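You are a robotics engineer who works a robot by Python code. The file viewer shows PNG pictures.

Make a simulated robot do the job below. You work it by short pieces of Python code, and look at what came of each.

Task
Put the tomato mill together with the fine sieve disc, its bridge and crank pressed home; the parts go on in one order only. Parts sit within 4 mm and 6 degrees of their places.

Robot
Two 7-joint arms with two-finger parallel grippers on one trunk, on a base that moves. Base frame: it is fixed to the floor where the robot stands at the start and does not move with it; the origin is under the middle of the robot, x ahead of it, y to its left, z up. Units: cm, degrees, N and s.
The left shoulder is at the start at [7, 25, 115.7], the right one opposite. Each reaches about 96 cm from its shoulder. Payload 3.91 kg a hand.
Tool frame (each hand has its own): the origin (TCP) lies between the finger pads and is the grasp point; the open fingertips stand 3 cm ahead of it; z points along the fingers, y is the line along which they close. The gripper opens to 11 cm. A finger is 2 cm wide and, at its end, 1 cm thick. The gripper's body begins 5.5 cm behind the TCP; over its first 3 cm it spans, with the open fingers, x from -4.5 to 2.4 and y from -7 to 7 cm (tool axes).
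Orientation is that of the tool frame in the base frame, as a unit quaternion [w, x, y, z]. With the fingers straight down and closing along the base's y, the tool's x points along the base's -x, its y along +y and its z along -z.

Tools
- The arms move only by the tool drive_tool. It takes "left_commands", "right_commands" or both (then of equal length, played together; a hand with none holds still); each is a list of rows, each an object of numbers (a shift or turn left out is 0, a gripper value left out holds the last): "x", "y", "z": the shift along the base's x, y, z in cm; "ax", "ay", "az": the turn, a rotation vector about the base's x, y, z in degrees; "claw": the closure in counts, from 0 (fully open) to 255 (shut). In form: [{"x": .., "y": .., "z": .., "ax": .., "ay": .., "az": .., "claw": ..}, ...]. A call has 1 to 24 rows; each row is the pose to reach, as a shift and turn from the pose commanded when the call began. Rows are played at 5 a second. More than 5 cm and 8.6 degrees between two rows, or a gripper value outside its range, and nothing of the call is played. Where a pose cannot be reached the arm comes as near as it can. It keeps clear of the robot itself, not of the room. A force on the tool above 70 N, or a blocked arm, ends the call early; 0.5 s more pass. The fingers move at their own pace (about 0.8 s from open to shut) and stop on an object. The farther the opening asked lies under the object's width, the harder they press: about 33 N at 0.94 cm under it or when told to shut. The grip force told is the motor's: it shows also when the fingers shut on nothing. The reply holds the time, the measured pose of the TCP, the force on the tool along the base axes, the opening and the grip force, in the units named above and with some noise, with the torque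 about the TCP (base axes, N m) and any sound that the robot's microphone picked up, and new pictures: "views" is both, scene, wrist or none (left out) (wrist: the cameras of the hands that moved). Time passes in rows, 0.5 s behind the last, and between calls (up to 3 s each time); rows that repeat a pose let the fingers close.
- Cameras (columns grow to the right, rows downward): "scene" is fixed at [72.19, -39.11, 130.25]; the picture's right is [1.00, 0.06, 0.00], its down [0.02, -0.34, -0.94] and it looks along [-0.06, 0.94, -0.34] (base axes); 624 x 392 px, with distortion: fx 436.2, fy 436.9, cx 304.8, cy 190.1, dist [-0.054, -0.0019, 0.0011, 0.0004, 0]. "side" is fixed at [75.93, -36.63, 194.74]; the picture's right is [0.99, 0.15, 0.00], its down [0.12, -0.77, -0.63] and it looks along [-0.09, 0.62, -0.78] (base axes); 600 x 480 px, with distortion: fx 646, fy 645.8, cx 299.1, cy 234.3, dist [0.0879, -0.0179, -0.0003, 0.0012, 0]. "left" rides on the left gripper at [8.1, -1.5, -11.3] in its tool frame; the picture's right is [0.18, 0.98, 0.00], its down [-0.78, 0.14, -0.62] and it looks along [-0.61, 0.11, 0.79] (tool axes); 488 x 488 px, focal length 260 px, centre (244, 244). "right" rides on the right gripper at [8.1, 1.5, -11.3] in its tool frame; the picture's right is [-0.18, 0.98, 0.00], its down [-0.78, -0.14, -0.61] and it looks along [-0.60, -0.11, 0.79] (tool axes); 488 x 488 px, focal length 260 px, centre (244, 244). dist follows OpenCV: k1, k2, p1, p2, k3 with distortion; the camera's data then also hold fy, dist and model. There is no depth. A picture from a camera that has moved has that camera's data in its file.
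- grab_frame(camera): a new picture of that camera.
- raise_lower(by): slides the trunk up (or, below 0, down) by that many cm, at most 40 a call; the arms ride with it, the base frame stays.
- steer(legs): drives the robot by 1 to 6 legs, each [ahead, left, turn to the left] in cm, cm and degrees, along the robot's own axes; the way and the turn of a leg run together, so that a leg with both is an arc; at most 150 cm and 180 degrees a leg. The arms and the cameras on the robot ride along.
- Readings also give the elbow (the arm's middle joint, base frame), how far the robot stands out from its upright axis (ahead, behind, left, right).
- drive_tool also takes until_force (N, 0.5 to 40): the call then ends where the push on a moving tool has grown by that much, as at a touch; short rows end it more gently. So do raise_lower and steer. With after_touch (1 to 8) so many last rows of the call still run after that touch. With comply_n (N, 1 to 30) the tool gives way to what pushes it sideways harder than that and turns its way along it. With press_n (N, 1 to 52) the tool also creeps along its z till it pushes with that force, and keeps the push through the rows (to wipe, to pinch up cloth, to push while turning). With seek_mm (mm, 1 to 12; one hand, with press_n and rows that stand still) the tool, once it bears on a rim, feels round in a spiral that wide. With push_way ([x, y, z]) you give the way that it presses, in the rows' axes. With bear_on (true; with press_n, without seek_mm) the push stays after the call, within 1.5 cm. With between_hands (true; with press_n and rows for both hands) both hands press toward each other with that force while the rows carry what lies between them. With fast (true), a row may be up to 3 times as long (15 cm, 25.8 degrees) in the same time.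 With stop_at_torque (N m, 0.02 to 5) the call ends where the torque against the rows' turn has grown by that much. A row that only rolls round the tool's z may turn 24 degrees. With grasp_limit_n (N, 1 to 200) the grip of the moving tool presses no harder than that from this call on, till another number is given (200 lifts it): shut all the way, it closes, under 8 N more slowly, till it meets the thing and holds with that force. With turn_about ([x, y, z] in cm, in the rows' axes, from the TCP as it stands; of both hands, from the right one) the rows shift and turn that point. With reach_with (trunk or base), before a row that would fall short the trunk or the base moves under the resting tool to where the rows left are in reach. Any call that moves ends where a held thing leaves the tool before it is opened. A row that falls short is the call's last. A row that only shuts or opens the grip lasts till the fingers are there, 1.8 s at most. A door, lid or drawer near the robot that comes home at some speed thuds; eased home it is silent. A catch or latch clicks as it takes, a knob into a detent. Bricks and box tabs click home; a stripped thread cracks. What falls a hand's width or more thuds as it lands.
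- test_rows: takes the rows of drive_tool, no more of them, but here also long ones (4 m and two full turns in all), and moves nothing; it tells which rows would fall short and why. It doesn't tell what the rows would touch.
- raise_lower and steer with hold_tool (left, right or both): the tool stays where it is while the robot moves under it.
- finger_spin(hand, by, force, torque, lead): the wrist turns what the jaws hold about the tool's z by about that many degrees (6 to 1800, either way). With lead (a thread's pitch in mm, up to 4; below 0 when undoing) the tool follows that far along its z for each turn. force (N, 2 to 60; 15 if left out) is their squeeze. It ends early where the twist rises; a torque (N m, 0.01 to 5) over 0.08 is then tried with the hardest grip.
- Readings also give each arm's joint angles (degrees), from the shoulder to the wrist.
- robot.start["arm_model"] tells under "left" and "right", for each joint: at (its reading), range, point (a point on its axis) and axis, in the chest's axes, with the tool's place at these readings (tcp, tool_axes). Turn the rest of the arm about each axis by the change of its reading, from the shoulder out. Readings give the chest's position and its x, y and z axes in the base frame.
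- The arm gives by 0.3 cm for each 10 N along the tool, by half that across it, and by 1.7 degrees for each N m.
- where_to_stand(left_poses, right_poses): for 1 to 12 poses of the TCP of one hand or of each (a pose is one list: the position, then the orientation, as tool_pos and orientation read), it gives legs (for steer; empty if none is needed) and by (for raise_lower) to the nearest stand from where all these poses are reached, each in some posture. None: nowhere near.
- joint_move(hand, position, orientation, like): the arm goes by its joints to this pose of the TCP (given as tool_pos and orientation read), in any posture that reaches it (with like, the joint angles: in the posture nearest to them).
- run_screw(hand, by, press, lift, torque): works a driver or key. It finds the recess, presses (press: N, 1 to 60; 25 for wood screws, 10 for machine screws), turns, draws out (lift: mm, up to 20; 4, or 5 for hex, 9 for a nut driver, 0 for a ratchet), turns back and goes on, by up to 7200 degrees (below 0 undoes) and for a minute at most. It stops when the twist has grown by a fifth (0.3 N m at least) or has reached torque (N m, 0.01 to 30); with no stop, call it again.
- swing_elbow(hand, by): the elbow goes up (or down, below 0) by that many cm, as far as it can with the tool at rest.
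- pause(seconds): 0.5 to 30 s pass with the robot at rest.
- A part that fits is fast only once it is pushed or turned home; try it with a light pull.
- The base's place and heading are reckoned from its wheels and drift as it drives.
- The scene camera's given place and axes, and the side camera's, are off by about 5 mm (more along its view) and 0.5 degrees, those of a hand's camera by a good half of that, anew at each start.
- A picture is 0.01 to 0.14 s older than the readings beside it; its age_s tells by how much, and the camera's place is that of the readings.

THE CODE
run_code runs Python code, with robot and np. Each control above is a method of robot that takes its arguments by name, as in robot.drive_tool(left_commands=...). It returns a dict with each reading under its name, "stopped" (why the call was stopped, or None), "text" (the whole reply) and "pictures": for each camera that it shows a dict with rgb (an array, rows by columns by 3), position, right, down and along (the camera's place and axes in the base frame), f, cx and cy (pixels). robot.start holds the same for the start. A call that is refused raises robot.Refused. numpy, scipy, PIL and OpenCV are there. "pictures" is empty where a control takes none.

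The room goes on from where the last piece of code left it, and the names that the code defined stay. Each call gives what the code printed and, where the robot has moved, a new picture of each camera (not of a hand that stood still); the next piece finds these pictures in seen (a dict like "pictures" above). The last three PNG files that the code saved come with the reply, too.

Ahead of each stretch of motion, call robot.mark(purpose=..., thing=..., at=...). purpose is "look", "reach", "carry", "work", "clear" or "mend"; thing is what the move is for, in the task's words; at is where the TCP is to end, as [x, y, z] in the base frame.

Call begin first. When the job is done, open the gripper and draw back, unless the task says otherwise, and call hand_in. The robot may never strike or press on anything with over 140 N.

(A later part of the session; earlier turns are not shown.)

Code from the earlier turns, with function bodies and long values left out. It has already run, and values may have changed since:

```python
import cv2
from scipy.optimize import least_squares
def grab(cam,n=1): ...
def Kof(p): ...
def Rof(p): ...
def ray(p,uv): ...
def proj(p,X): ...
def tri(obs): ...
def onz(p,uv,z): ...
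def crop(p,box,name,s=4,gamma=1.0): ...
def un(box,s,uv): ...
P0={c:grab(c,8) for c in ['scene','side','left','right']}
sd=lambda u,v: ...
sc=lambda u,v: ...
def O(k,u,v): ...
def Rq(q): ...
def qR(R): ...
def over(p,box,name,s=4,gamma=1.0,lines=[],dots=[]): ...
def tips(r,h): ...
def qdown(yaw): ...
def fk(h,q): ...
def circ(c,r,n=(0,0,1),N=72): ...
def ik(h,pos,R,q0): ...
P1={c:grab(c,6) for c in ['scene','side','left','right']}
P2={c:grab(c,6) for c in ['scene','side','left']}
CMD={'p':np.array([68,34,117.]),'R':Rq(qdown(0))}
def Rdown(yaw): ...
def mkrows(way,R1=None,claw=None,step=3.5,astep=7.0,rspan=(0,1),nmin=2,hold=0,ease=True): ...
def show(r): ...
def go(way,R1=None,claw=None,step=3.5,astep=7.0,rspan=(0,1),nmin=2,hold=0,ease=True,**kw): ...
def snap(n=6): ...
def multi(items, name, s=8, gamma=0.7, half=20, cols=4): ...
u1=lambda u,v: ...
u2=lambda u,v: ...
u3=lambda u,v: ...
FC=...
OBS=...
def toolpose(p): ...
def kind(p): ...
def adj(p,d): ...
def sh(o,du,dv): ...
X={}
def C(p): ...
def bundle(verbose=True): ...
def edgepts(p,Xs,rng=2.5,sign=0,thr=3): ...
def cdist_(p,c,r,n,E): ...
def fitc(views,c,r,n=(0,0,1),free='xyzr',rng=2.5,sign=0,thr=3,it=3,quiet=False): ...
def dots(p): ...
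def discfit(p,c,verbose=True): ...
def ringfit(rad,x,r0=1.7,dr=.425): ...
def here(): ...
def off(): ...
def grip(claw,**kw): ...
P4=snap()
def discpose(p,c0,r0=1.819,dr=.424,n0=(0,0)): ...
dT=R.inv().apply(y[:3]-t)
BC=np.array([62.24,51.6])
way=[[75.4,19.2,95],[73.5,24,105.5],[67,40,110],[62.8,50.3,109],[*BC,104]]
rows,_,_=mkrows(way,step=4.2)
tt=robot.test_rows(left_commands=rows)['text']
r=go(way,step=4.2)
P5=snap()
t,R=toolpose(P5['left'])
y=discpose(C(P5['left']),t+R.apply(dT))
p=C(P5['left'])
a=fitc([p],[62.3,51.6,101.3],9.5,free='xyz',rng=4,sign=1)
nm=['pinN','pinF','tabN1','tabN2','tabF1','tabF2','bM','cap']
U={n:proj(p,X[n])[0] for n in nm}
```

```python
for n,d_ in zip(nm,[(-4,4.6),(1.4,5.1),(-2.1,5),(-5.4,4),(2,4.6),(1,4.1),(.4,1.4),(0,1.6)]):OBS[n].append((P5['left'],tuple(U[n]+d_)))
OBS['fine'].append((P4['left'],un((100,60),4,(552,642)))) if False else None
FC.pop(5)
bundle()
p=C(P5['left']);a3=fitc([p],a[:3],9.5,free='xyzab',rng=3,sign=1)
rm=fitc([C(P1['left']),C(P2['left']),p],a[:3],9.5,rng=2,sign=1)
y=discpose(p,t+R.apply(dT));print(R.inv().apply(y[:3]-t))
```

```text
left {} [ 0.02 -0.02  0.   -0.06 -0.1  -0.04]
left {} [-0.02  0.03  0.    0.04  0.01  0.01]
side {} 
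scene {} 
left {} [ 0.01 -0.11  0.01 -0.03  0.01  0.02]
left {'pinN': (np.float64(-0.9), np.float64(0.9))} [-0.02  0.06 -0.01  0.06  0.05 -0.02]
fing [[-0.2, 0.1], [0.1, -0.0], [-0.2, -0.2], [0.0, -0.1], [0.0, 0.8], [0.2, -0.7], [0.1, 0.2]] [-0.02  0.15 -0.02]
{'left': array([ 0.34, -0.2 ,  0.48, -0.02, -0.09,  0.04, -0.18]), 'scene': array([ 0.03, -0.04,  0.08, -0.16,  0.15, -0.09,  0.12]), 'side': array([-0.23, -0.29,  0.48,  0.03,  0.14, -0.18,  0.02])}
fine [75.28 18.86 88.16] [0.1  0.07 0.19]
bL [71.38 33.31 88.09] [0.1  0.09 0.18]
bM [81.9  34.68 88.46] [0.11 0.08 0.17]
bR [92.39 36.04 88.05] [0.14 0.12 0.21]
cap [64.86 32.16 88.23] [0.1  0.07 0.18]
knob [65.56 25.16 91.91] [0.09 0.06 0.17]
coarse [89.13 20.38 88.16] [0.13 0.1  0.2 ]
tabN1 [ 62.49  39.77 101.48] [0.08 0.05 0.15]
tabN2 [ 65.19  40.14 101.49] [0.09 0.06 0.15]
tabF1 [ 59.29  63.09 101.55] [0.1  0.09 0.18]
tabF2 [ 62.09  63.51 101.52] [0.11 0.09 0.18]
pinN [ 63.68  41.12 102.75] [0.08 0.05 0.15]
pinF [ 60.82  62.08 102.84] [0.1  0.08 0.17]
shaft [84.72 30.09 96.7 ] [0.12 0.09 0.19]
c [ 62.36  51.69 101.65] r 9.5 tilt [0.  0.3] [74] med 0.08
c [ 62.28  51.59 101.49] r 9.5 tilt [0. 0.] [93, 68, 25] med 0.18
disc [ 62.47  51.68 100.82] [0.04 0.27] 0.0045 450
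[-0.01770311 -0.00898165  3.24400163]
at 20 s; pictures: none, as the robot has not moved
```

```python
bx,by=CMD['p'][:2]+[-.11,-.02]
r=go([[bx,by,99.5]],step=2.5)
r=go([[bx,by,96.5]],step=.35,ease=False,until_force=4)
P6=snap();R6=r;p=C(P6['left']);t,R=toolpose(P6['left']);print(t,R.apply([0,0,1]))
y=discpose(p,t+R.apply(dT));print(R.inv().apply(y[:3]-t))
a3=fitc([p],[62.36,51.69,101.65],9.5,free='xyz',rng=5,sign=1)
crop(P6['left'],(0,0,488,340),'a.png',3,0.7)
```

```text
{'tool_pos': [62.2, 51.7, 99.59], 'orientation': [-0.001, -0.068, 0.998, 0.002], 'force': [-0.8, -0.1, -1.6], 'moment': [0.01, -0.01, 0.0], 'finger_gap': 2.33, 'finger_force': 33.3, 'joint angles': [94.2, 76.3, -89.2, 115.4, 92.9, -94.2, 47.0]} stopped: None
clock: 20.8
left joints allow a turn about the tool's z of: [220.0, -120.0]
{'tool_pos': [62.31, 51.63, 97.96], 'orientation': [-0.001, -0.068, 0.998, 0.002], 'force': [-0.5, 0.0, -1.8], 'moment': [0.01, -0.02, 0.01], 'finger_gap': 2.33, 'finger_force': 32.8, 'joint angles': [92.4, 76.3, -89.6, 115.6, 91.6, -92.4, 47.0]} stopped: stopped in row 7 (left hand): the force on the tool changed by as much as was asked; the commanded pose now lies on the row's line, as far along as the tool got
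clock: 22.8
left joints allow a turn about the tool's z of: [220.0, -120.0]
stopped in row 7 (left hand): the force on the tool changed by as much as was asked; the commanded pose now lies on the row's line, as far along as the tool got
[62.24227365 51.55370889 97.91110456] [-0.00285573  0.0013262  -0.99999504]
disc [62.25 51.55 94.67] [0.04 0.39] 0.0047 442
[-0.01783179 -0.0090938   3.24432687]
c [ 62.24  51.71 101.57] r 9.5 tilt [0. 0.] [14] med 0.2
at 23 s; pictures: scene, left, side, a.png
```

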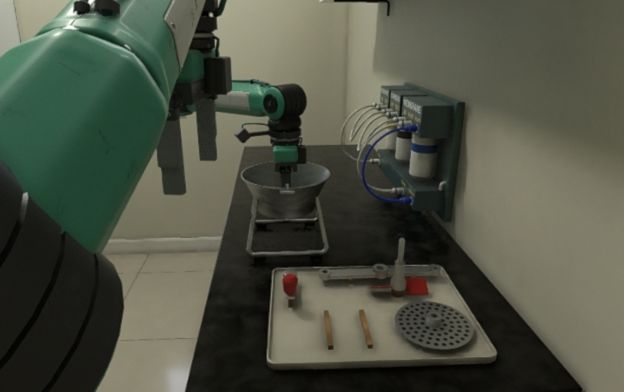

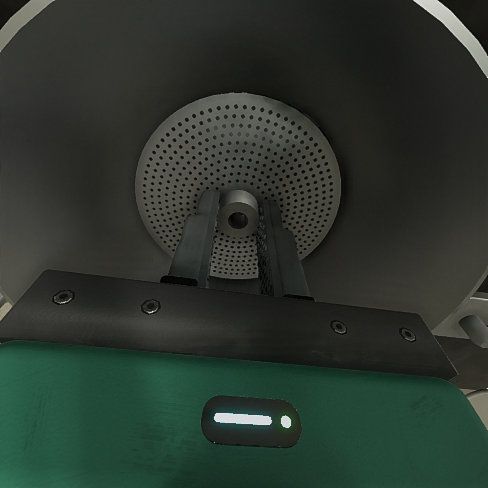

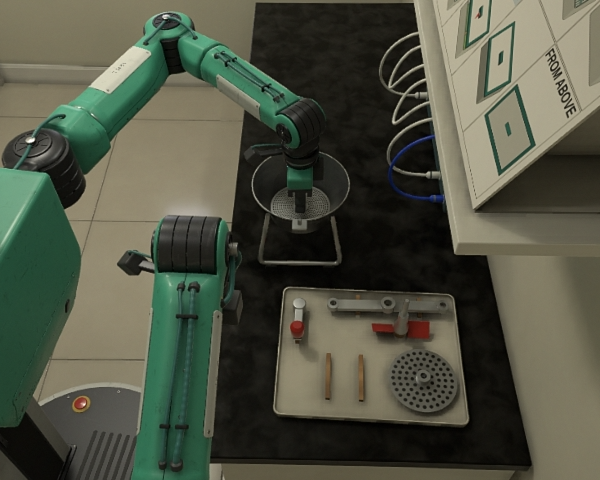

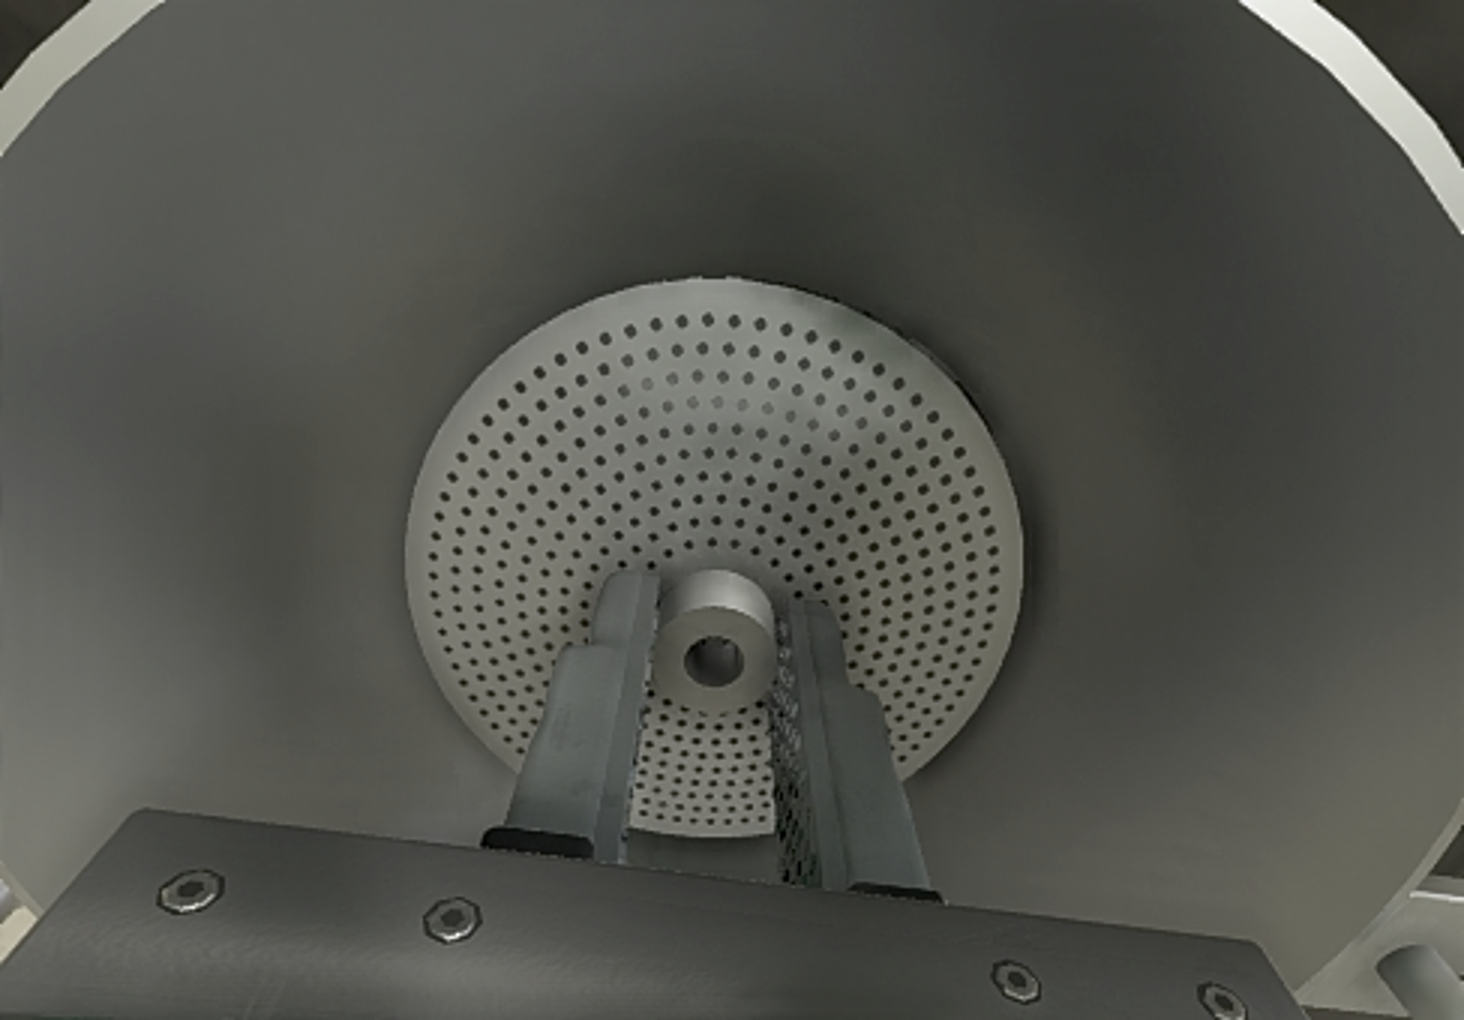

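```python
def fitc(views,c,r,n=(0,0,1),free='xyzr',rng=2.5,sign=0,thr=3,it=3,quiet=False,N=120):
    n=np.array(n,float);v=np.r_[c,r,n[0]/abs(n[2]),n[1]/abs(n[2])];idx=['xyzrab'.index(k) for k in free];nz=np.sign(n[2])
    for k in range(it):
        E=[edgepts(p,circ(v[:3],v[3],[v[4],v[5],nz],N),rng if k==0 else min(rng,2),sign,thr) for p in views]
        def f(x):
            w=v.copy();w[idx]=x;return np.concatenate([cdist_(p,w[:3],w[3],[w[4],w[5],nz],e) for p,e in zip(views,E) if len(e)])
        s=least_squares(f,v[idx],loss='cauchy',f_scale=.3);v[idx]=s.x
    if not quiet:print('c',v[:3].round(2),'r',v[3].round(3),'tilt',np.degrees(v[4:]).round(1),[len(e) for e in E],'med',np.median(abs(s.fun)).round(2))
    return v
a3=fitc([p],[62.3,51.69,101.6],9.5,n=(0,.005,1),free='xyz',rng=5,sign=1,N=720,thr=2)
a3=fitc([p],[62.3,51.69,101.6],9.5,n=(0,.005,1),free='xyzab',rng=5,sign=1,N=720,thr=2)
crop(P6['left'],(120,75,360,295),'a.png',5,0.5)
over(p,(0,0,488,380),'b.png',3,.6,[circ(a3[:3],9.5,[a3[4],a3[5],1]),circ([*a3[:2],93.6],6.25)])
for c in('scene','side'):
    bx_=(230,185,340,270) if c=='scene' else (245,218,355,275)
    A=P0[c]['flt'].mean(2)[bx_[1]:bx_[3],bx_[0]:bx_[2]];B_=P6[c]['flt'].mean(2)[bx_[1]:bx_[3],bx_[0]:bx_[2]];print(c,cv2.phaseCorrelate(A,B_))
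```

```text
c [ 62.23  51.72 101.53] r 9.5 tilt [0.  0.3] [136] med 0.11
c [ 62.24  51.75 101.59] r 9.5 tilt [-0.2  0.8] [138] med 0.15
scene ((-0.015199520860250004, 0.11885573265997351), 0.9087009307942541)
side ((-0.09093633654430988, -0.03710699109013049), 0.9614089324180373)
at 23 s; pictures: a.png, b.png
```

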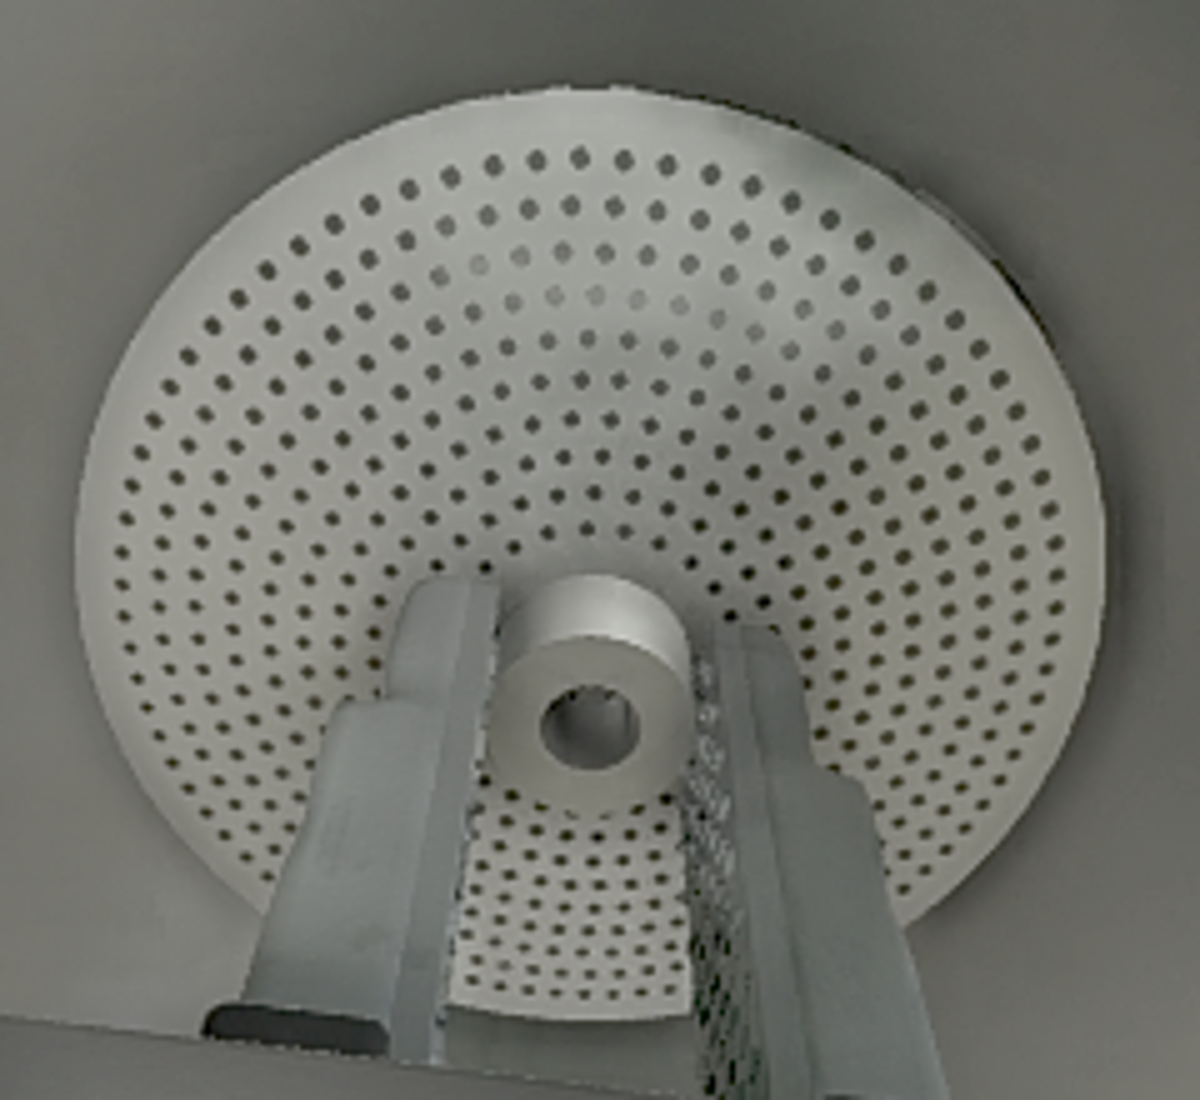

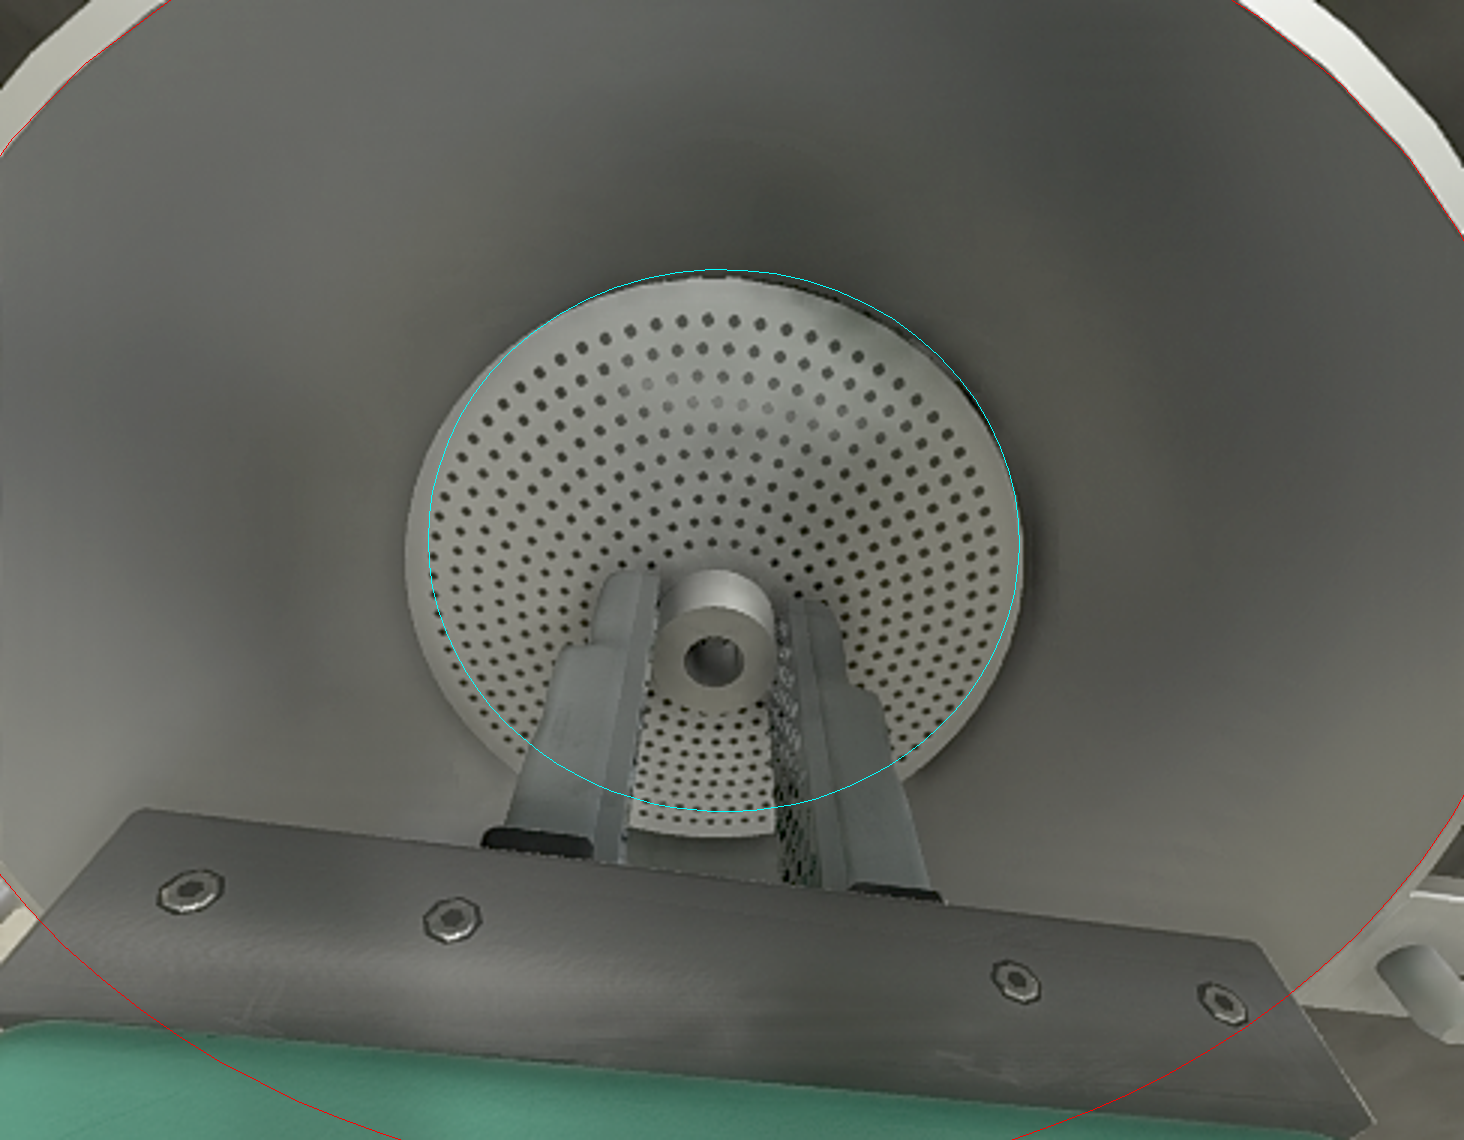

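```python
def rel(rows,**kw):
    r=robot.drive_tool(left_commands=rows,**kw);CMD['p']=np.array(r['left_tool_pos']);show(r);return r
CMD['R']=Rdown(8)
rows=[dict(x=-.01,y=.15,z=-z) for z in np.arange(.1,1.35,.15)]
r=rel(rows,until_force=6)
P7=snap();p=C(P7['left']);t,R=toolpose(P7['left']);print(t,R.apply([0,0,1]))
y=discpose(p,t+R.apply(dT));print(R.inv().apply(y[:3]-t))
a3=fitc([p],[62.24,51.72,101.55],9.5,n=(0,.005,1),free='xyz',rng=5,sign=1,N=720,thr=2)
crop(P7['left'],(120,75,360,295),'a.png',5,0.5)
```

```text
{'tool_pos': [62.13, 51.59, 97.01], 'orientation': [0.0, -0.068, 0.998, 0.002], 'force': [-0.3, -0.1, 1.1], 'moment': [0.06, -0.1, 0.06], 'finger_gap': 2.33, 'finger_force': 32.6, 'joint angles': [91.2, 76.5, -89.8, 115.6, 90.7, -91.1, 46.9]} stopped: stopped in row 9 (left hand): the force on the tool changed by as much as was asked; the commanded pose now lies on the row's line, as far along as the tool got
clock: 25.3
left joints allow a turn about the tool's z of: [210.0, -120.0]
stopped in row 9 (left hand): the force on the tool changed by as much as was asked; the commanded pose now lies on the row's line, as far along as the tool got
[62.26617182 51.66290371 96.84907744] [-0.00306904  0.00120085 -0.99999457]
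disc [62.28 51.66 93.61] [0.06 0.3 ] 0.0047 455
[-0.01835097 -0.00786242  3.24314242]
c [ 62.3   51.66 101.59] r 9.5 tilt [0.  0.3] [103] med 0.32
at 25 s; pictures: scene, left, side, a.png
```

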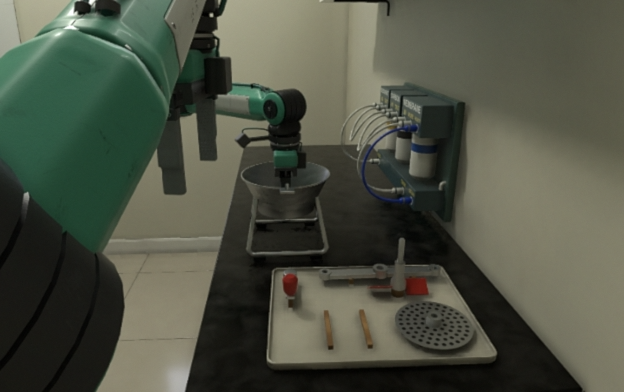

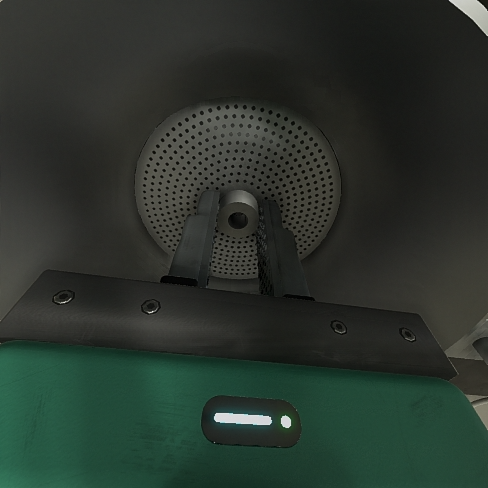

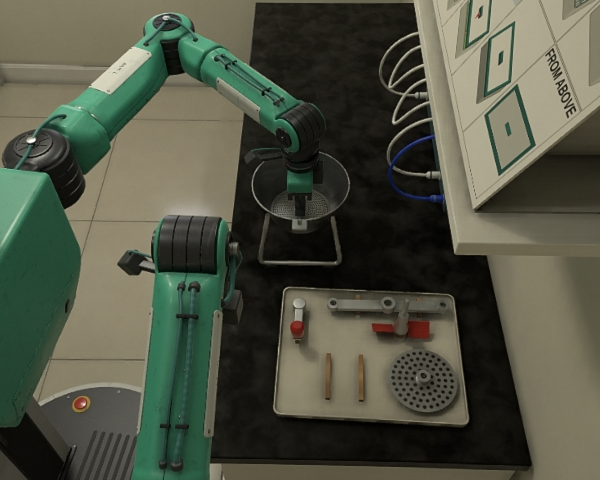

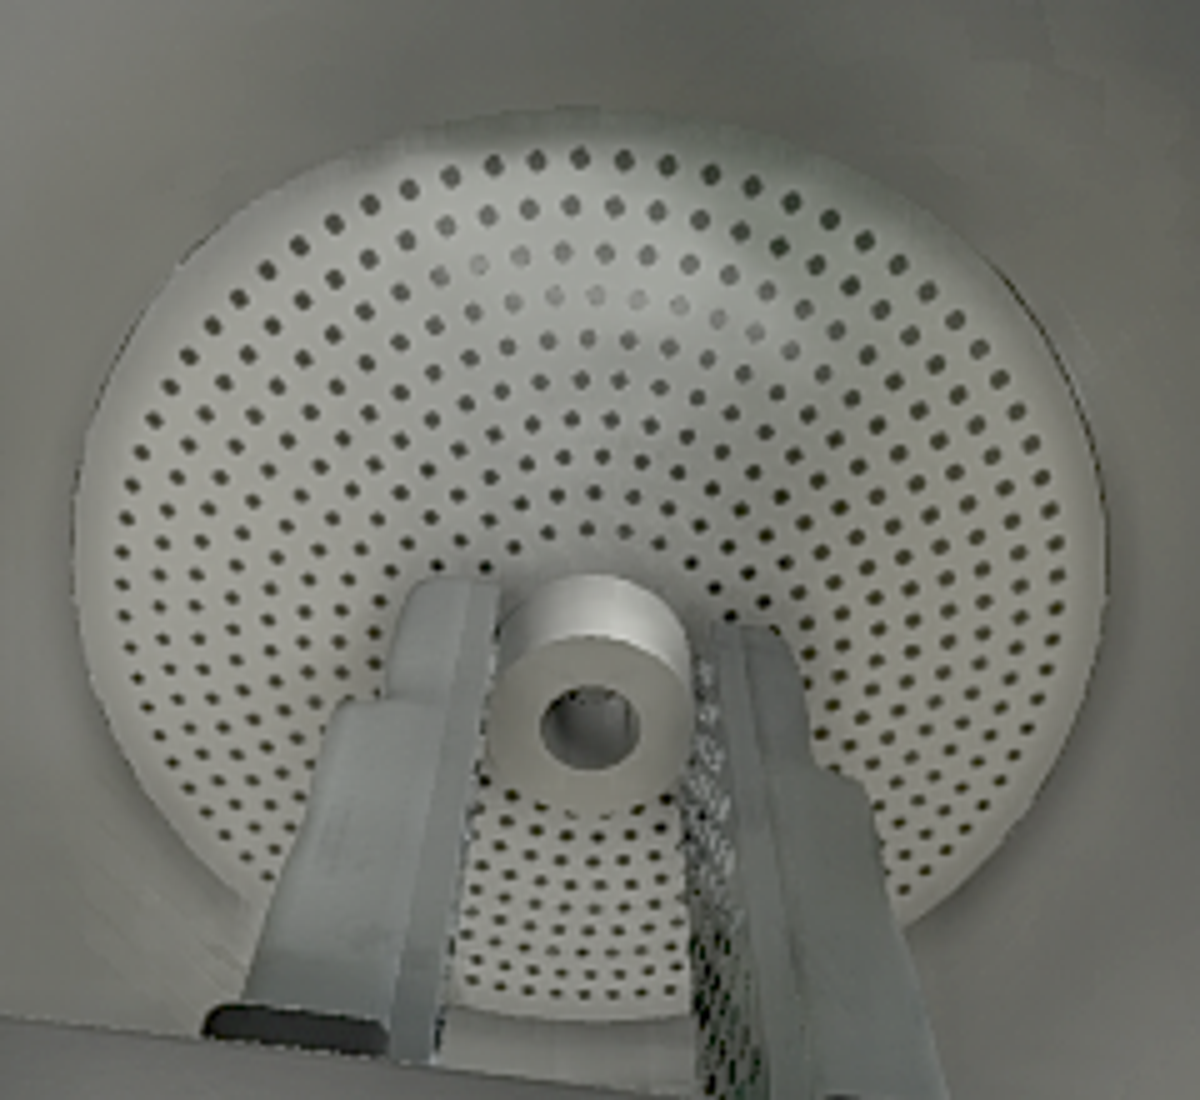

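```python
robot.mark(purpose='clear',thing='fine sieve disc',at=[62.3,51.6,108.5])
r=grip(150)
CMD['p']=np.array([62.15,51.65,96.9])
r=go([[62.15,51.65,108.5]],step=4)
P8=snap();p=C(P8['left']);t,R=toolpose(P8['left']);print(t)
y8=discpose(p,[62.28,51.66,93.6]);a3=fitc([p],[62.3,51.66,101.6],9.5,free='xyzab',rng=3,sign=1,N=360)
fitc([p],y8[:3]+[0,0,1.6],.5,free='xyr',sign=1)
sx,sy=X['shaft'][:2]
L=[circ([sx,sy,z],r_) for z,r_ in[(96.6,.5),(92.6,.9),(89.6,.9),(88.6,1.3),(86.9,1.3)]]
over(C(P0['scene']),(360,230,440,305),'a.png',12,.7,L)
over(C(P5['left']),(0,205,90,310),'b.png',9,.7,L)
over(C(P0['side']),(365,290,440,350),'c.png',12,.7,L)
```

```text
{'tool_pos': [62.16, 51.57, 96.91], 'orientation': [-0.002, -0.068, 0.998, 0.001], 'force': [0.4, -0.5, 0.3], 'mean force': [0.0, 0.08, 0.32], 'moment': [0.03, 0.0, -0.02], 'finger_gap': 4.54, 'finger_force': 0.1, 'joint angles': [91.1, 76.6, -89.8, 115.8, 90.7, -91.1, 46.9]} stopped: None
clock: 25.8
left joints allow a turn about the tool's z of: [210.0, -120.0]
{'tool_pos': [62.11, 51.75, 108.45], 'orientation': [-0.001, -0.068, 0.998, 0.001], 'force': [0.6, 0.3, 0.1], 'moment': [0.0, -0.03, -0.01], 'finger_gap': 4.54, 'finger_force': 0.1, 'joint angles': [99.3, 74.4, -81.1, 112.8, 99.4, -105.4, 47.7]} stopped: None
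clock: 27.2
left joints allow a turn about the tool's z of: [220.0, -120.0]
[ 62.0594442   51.62672203 108.32458915]
disc [62.25 51.56 93.44] [0.04 0.53] 0.0051 533
c [ 62.27  51.63 101.47] r 9.5 tilt [0.3 0.4] [264] med 0.1
c [62.2  51.54 95.04] r 0.559 tilt [0. 0.] [121] med 0.11
at 27 s; pictures: scene, left, side, a.png, b.png, c.png
```

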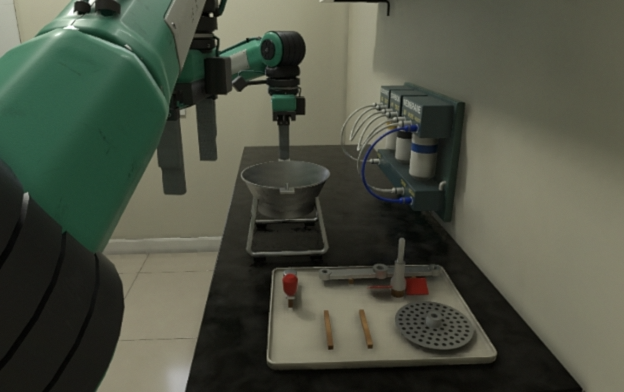

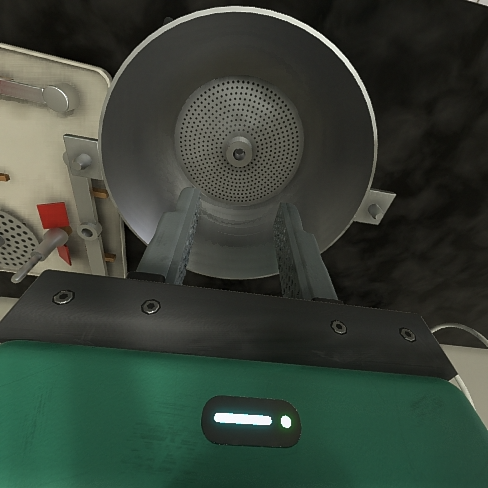

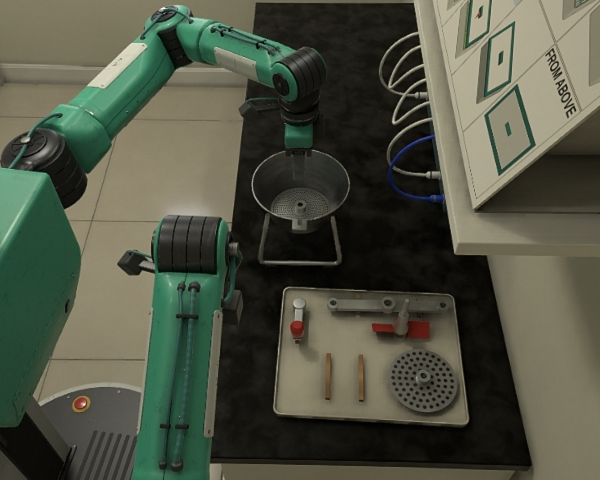

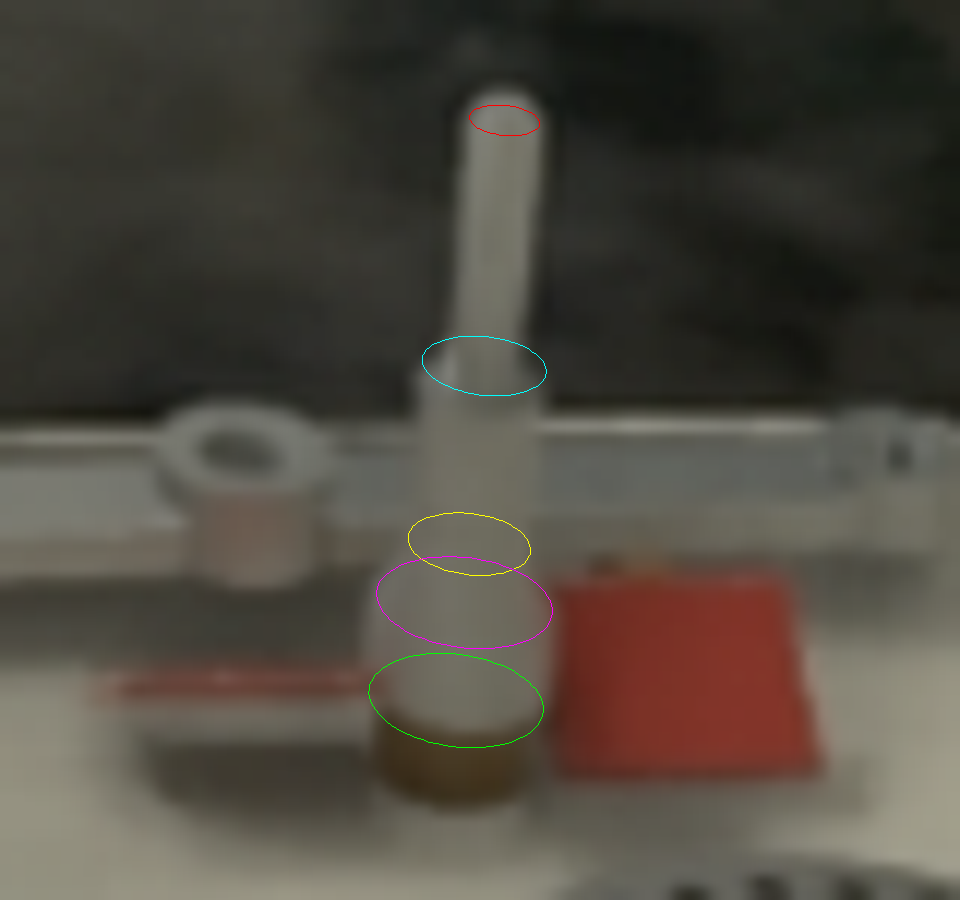

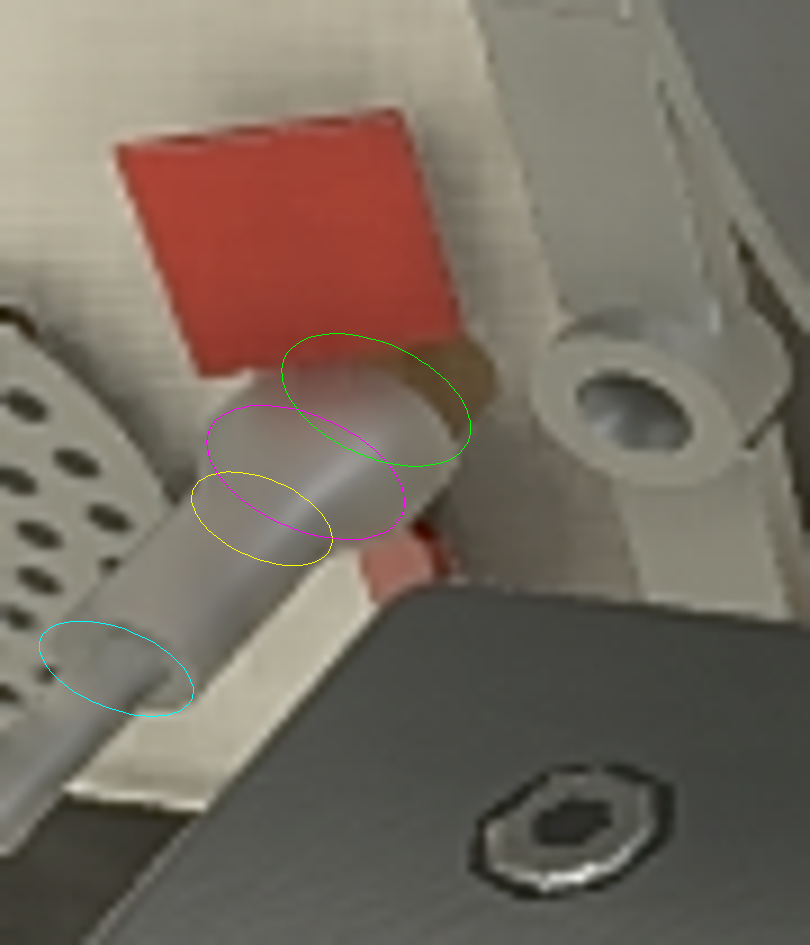

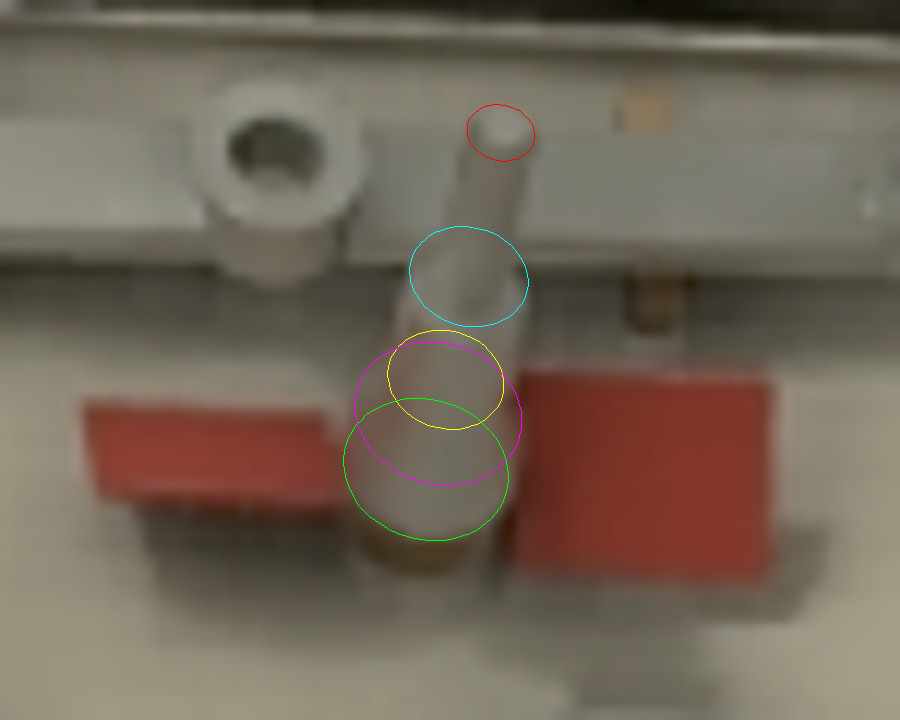

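```python
robot.mark(purpose='reach',thing='paddle rotor',at=[84.72,30.09,92.7])
r=go([[72,42,108.5],[82.5,32.3,105],[84.72,30.09,101]],step=4.2)
P9=snap();p=C(P9['left']);t,R=toolpose(P9['left']);print(t,r['left_elbow'])
def rotorL(c,z0,n=(0,0,1)):
    n=np.array(n,float);n/=np.linalg.norm(n)
    return [circ(np.array([c[0],c[1],z0])+n*h,r_,n) for h,r_ in[(4.3,.5),(0,.9),(-2.9,.9),(-3.8,1.4),(-5.1,1.4)]]
over(p,(170,100,330,280),'a.png',6,.7,rotorL((sx,sy),92.3))
crop(P9['left'],(100,0,440,320),'b.png',4,0.8)
```

```text
{'tool_pos': [84.71, 29.86, 101.15], 'orientation': [-0.002, -0.068, 0.998, 0.002], 'force': [0.2, 0.1, 0.5], 'moment': [0.01, 0.01, -0.03], 'finger_gap': 4.54, 'finger_force': 0.1, 'joint angles': [93.5, 30.9, -88.1, 73.8, 91.8, -94.4, 50.8]} stopped: None
clock: 30.6
left joints allow a turn about the tool's z of: [220.0, -120.0]
[ 84.69748597  29.97716424 101.05094423] [55.91, 53.7, 117.46]
at 31 s; pictures: scene, left, side, a.png, b.png
```

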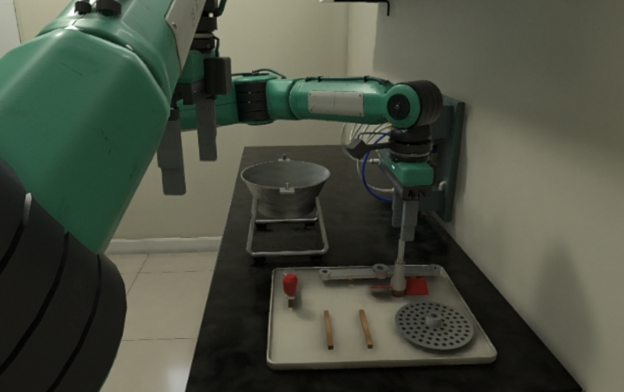

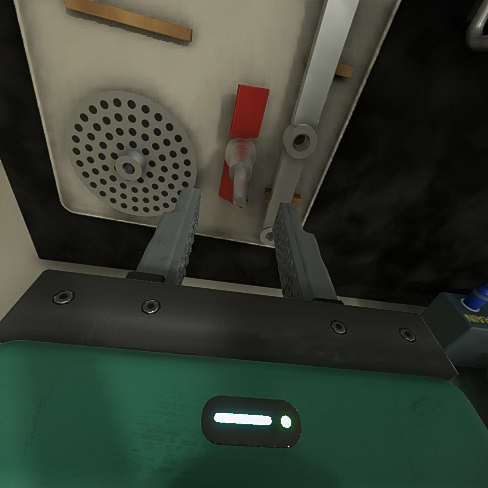

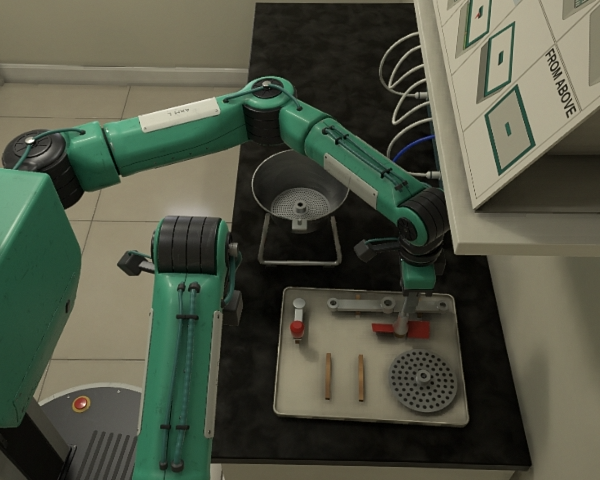

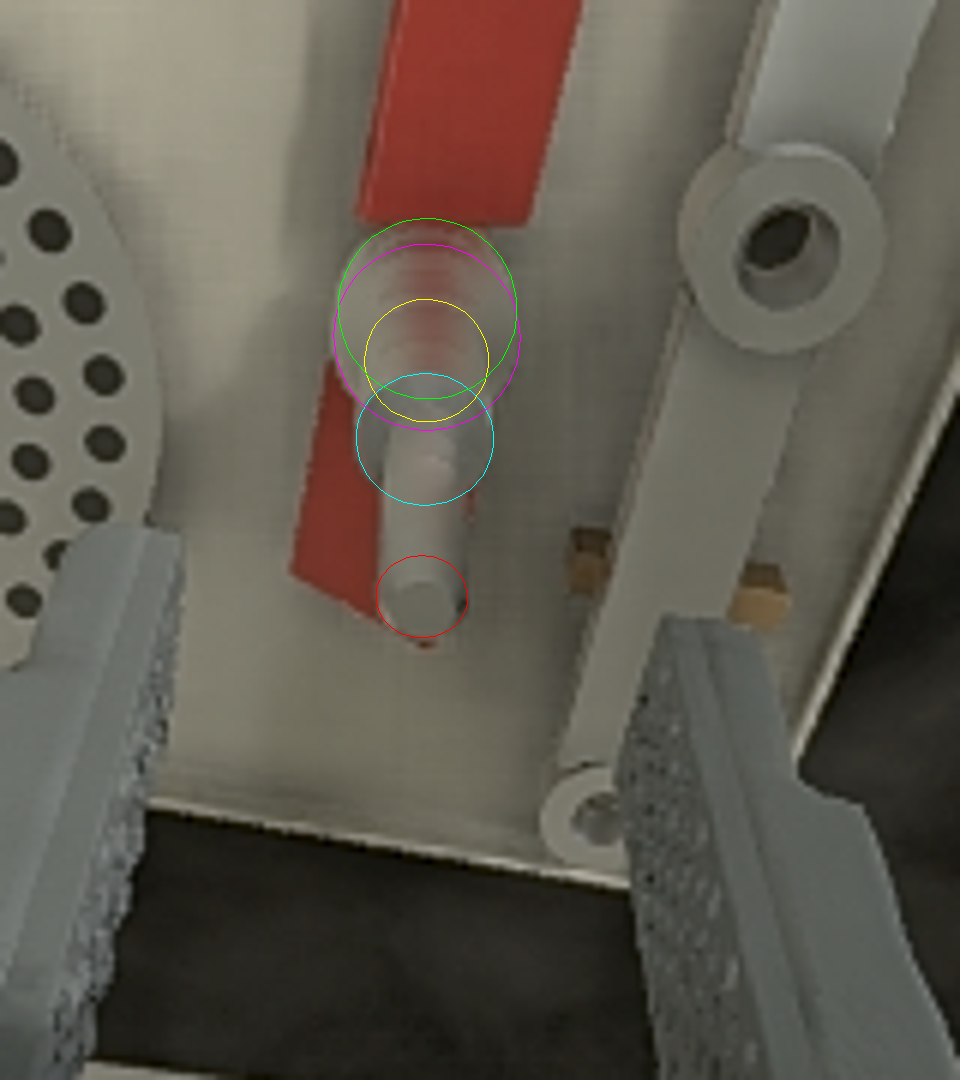

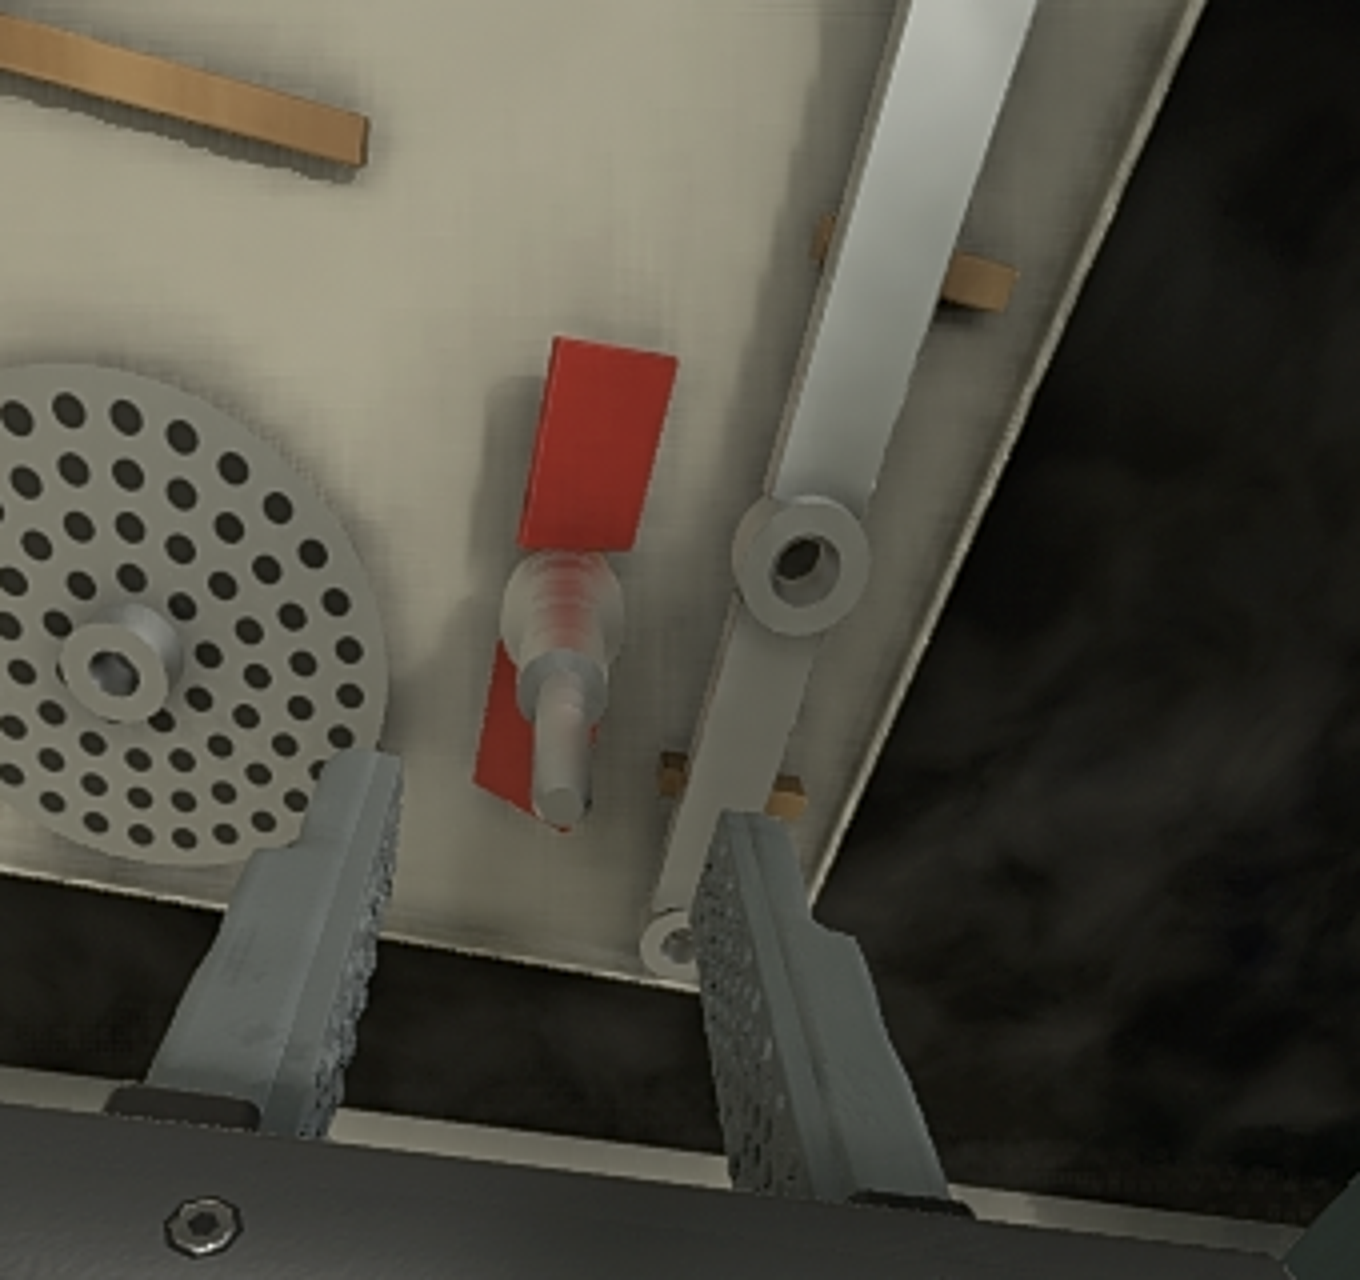

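```python
r=go([[84.72,30.1,92.7]],step=2.5,claw=165)
P10a=snap(4);print(here()[0],r['left_elbow'])
r=grip(255)
P10=snap();p=C(P10['left']);t,R=toolpose(P10['left']);print(t,R.apply([0,0,1]))
over(p,(160,110,320,300),'a.png',6,.7,rotorL((sx,sy),92.3))
over(C(P10['scene']),(360,230,440,305),'b.png',10,.7,rotorL((sx,sy),92.3))
```

```text
{'tool_pos': [84.81, 30.23, 92.95], 'orientation': [-0.003, -0.068, 0.998, 0.001], 'force': [0.2, 0.1, -0.7], 'moment': [0.0, -0.04, 0.02], 'finger_gap': 3.92, 'finger_force': 0.1, 'joint angles': [87.7, 31.1, -90.6, 74.0, 88.5, -87.8, 50.7]} stopped: None
clock: 32.4
left joints allow a turn about the tool's z of: [220.0, -120.0]
[84.89594568 30.19844104 92.9770653 ] [55.99, 53.97, 113.59]
{'tool_pos': [84.81, 30.01, 92.8], 'orientation': [0.001, -0.068, 0.998, 0.0], 'force': [-0.1, 1.4, 0.3], 'mean force': [-0.02, 0.16, -0.35], 'moment': [0.01, -0.02, 0.0], 'finger_gap': 1.72, 'finger_force': 33.5, 'joint angles': [87.7, 31.3, -90.6, 74.4, 88.2, -87.4, 51.0]} stopped: None
clock: 32.9
left joints allow a turn about the tool's z of: [220.0, -120.0]
[84.70783551 30.12577507 92.91413842] [ 4.51958922e-03 -5.30098210e-04 -9.99989646e-01]
at 33 s; pictures: scene, left, side, a.png, b.png
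```

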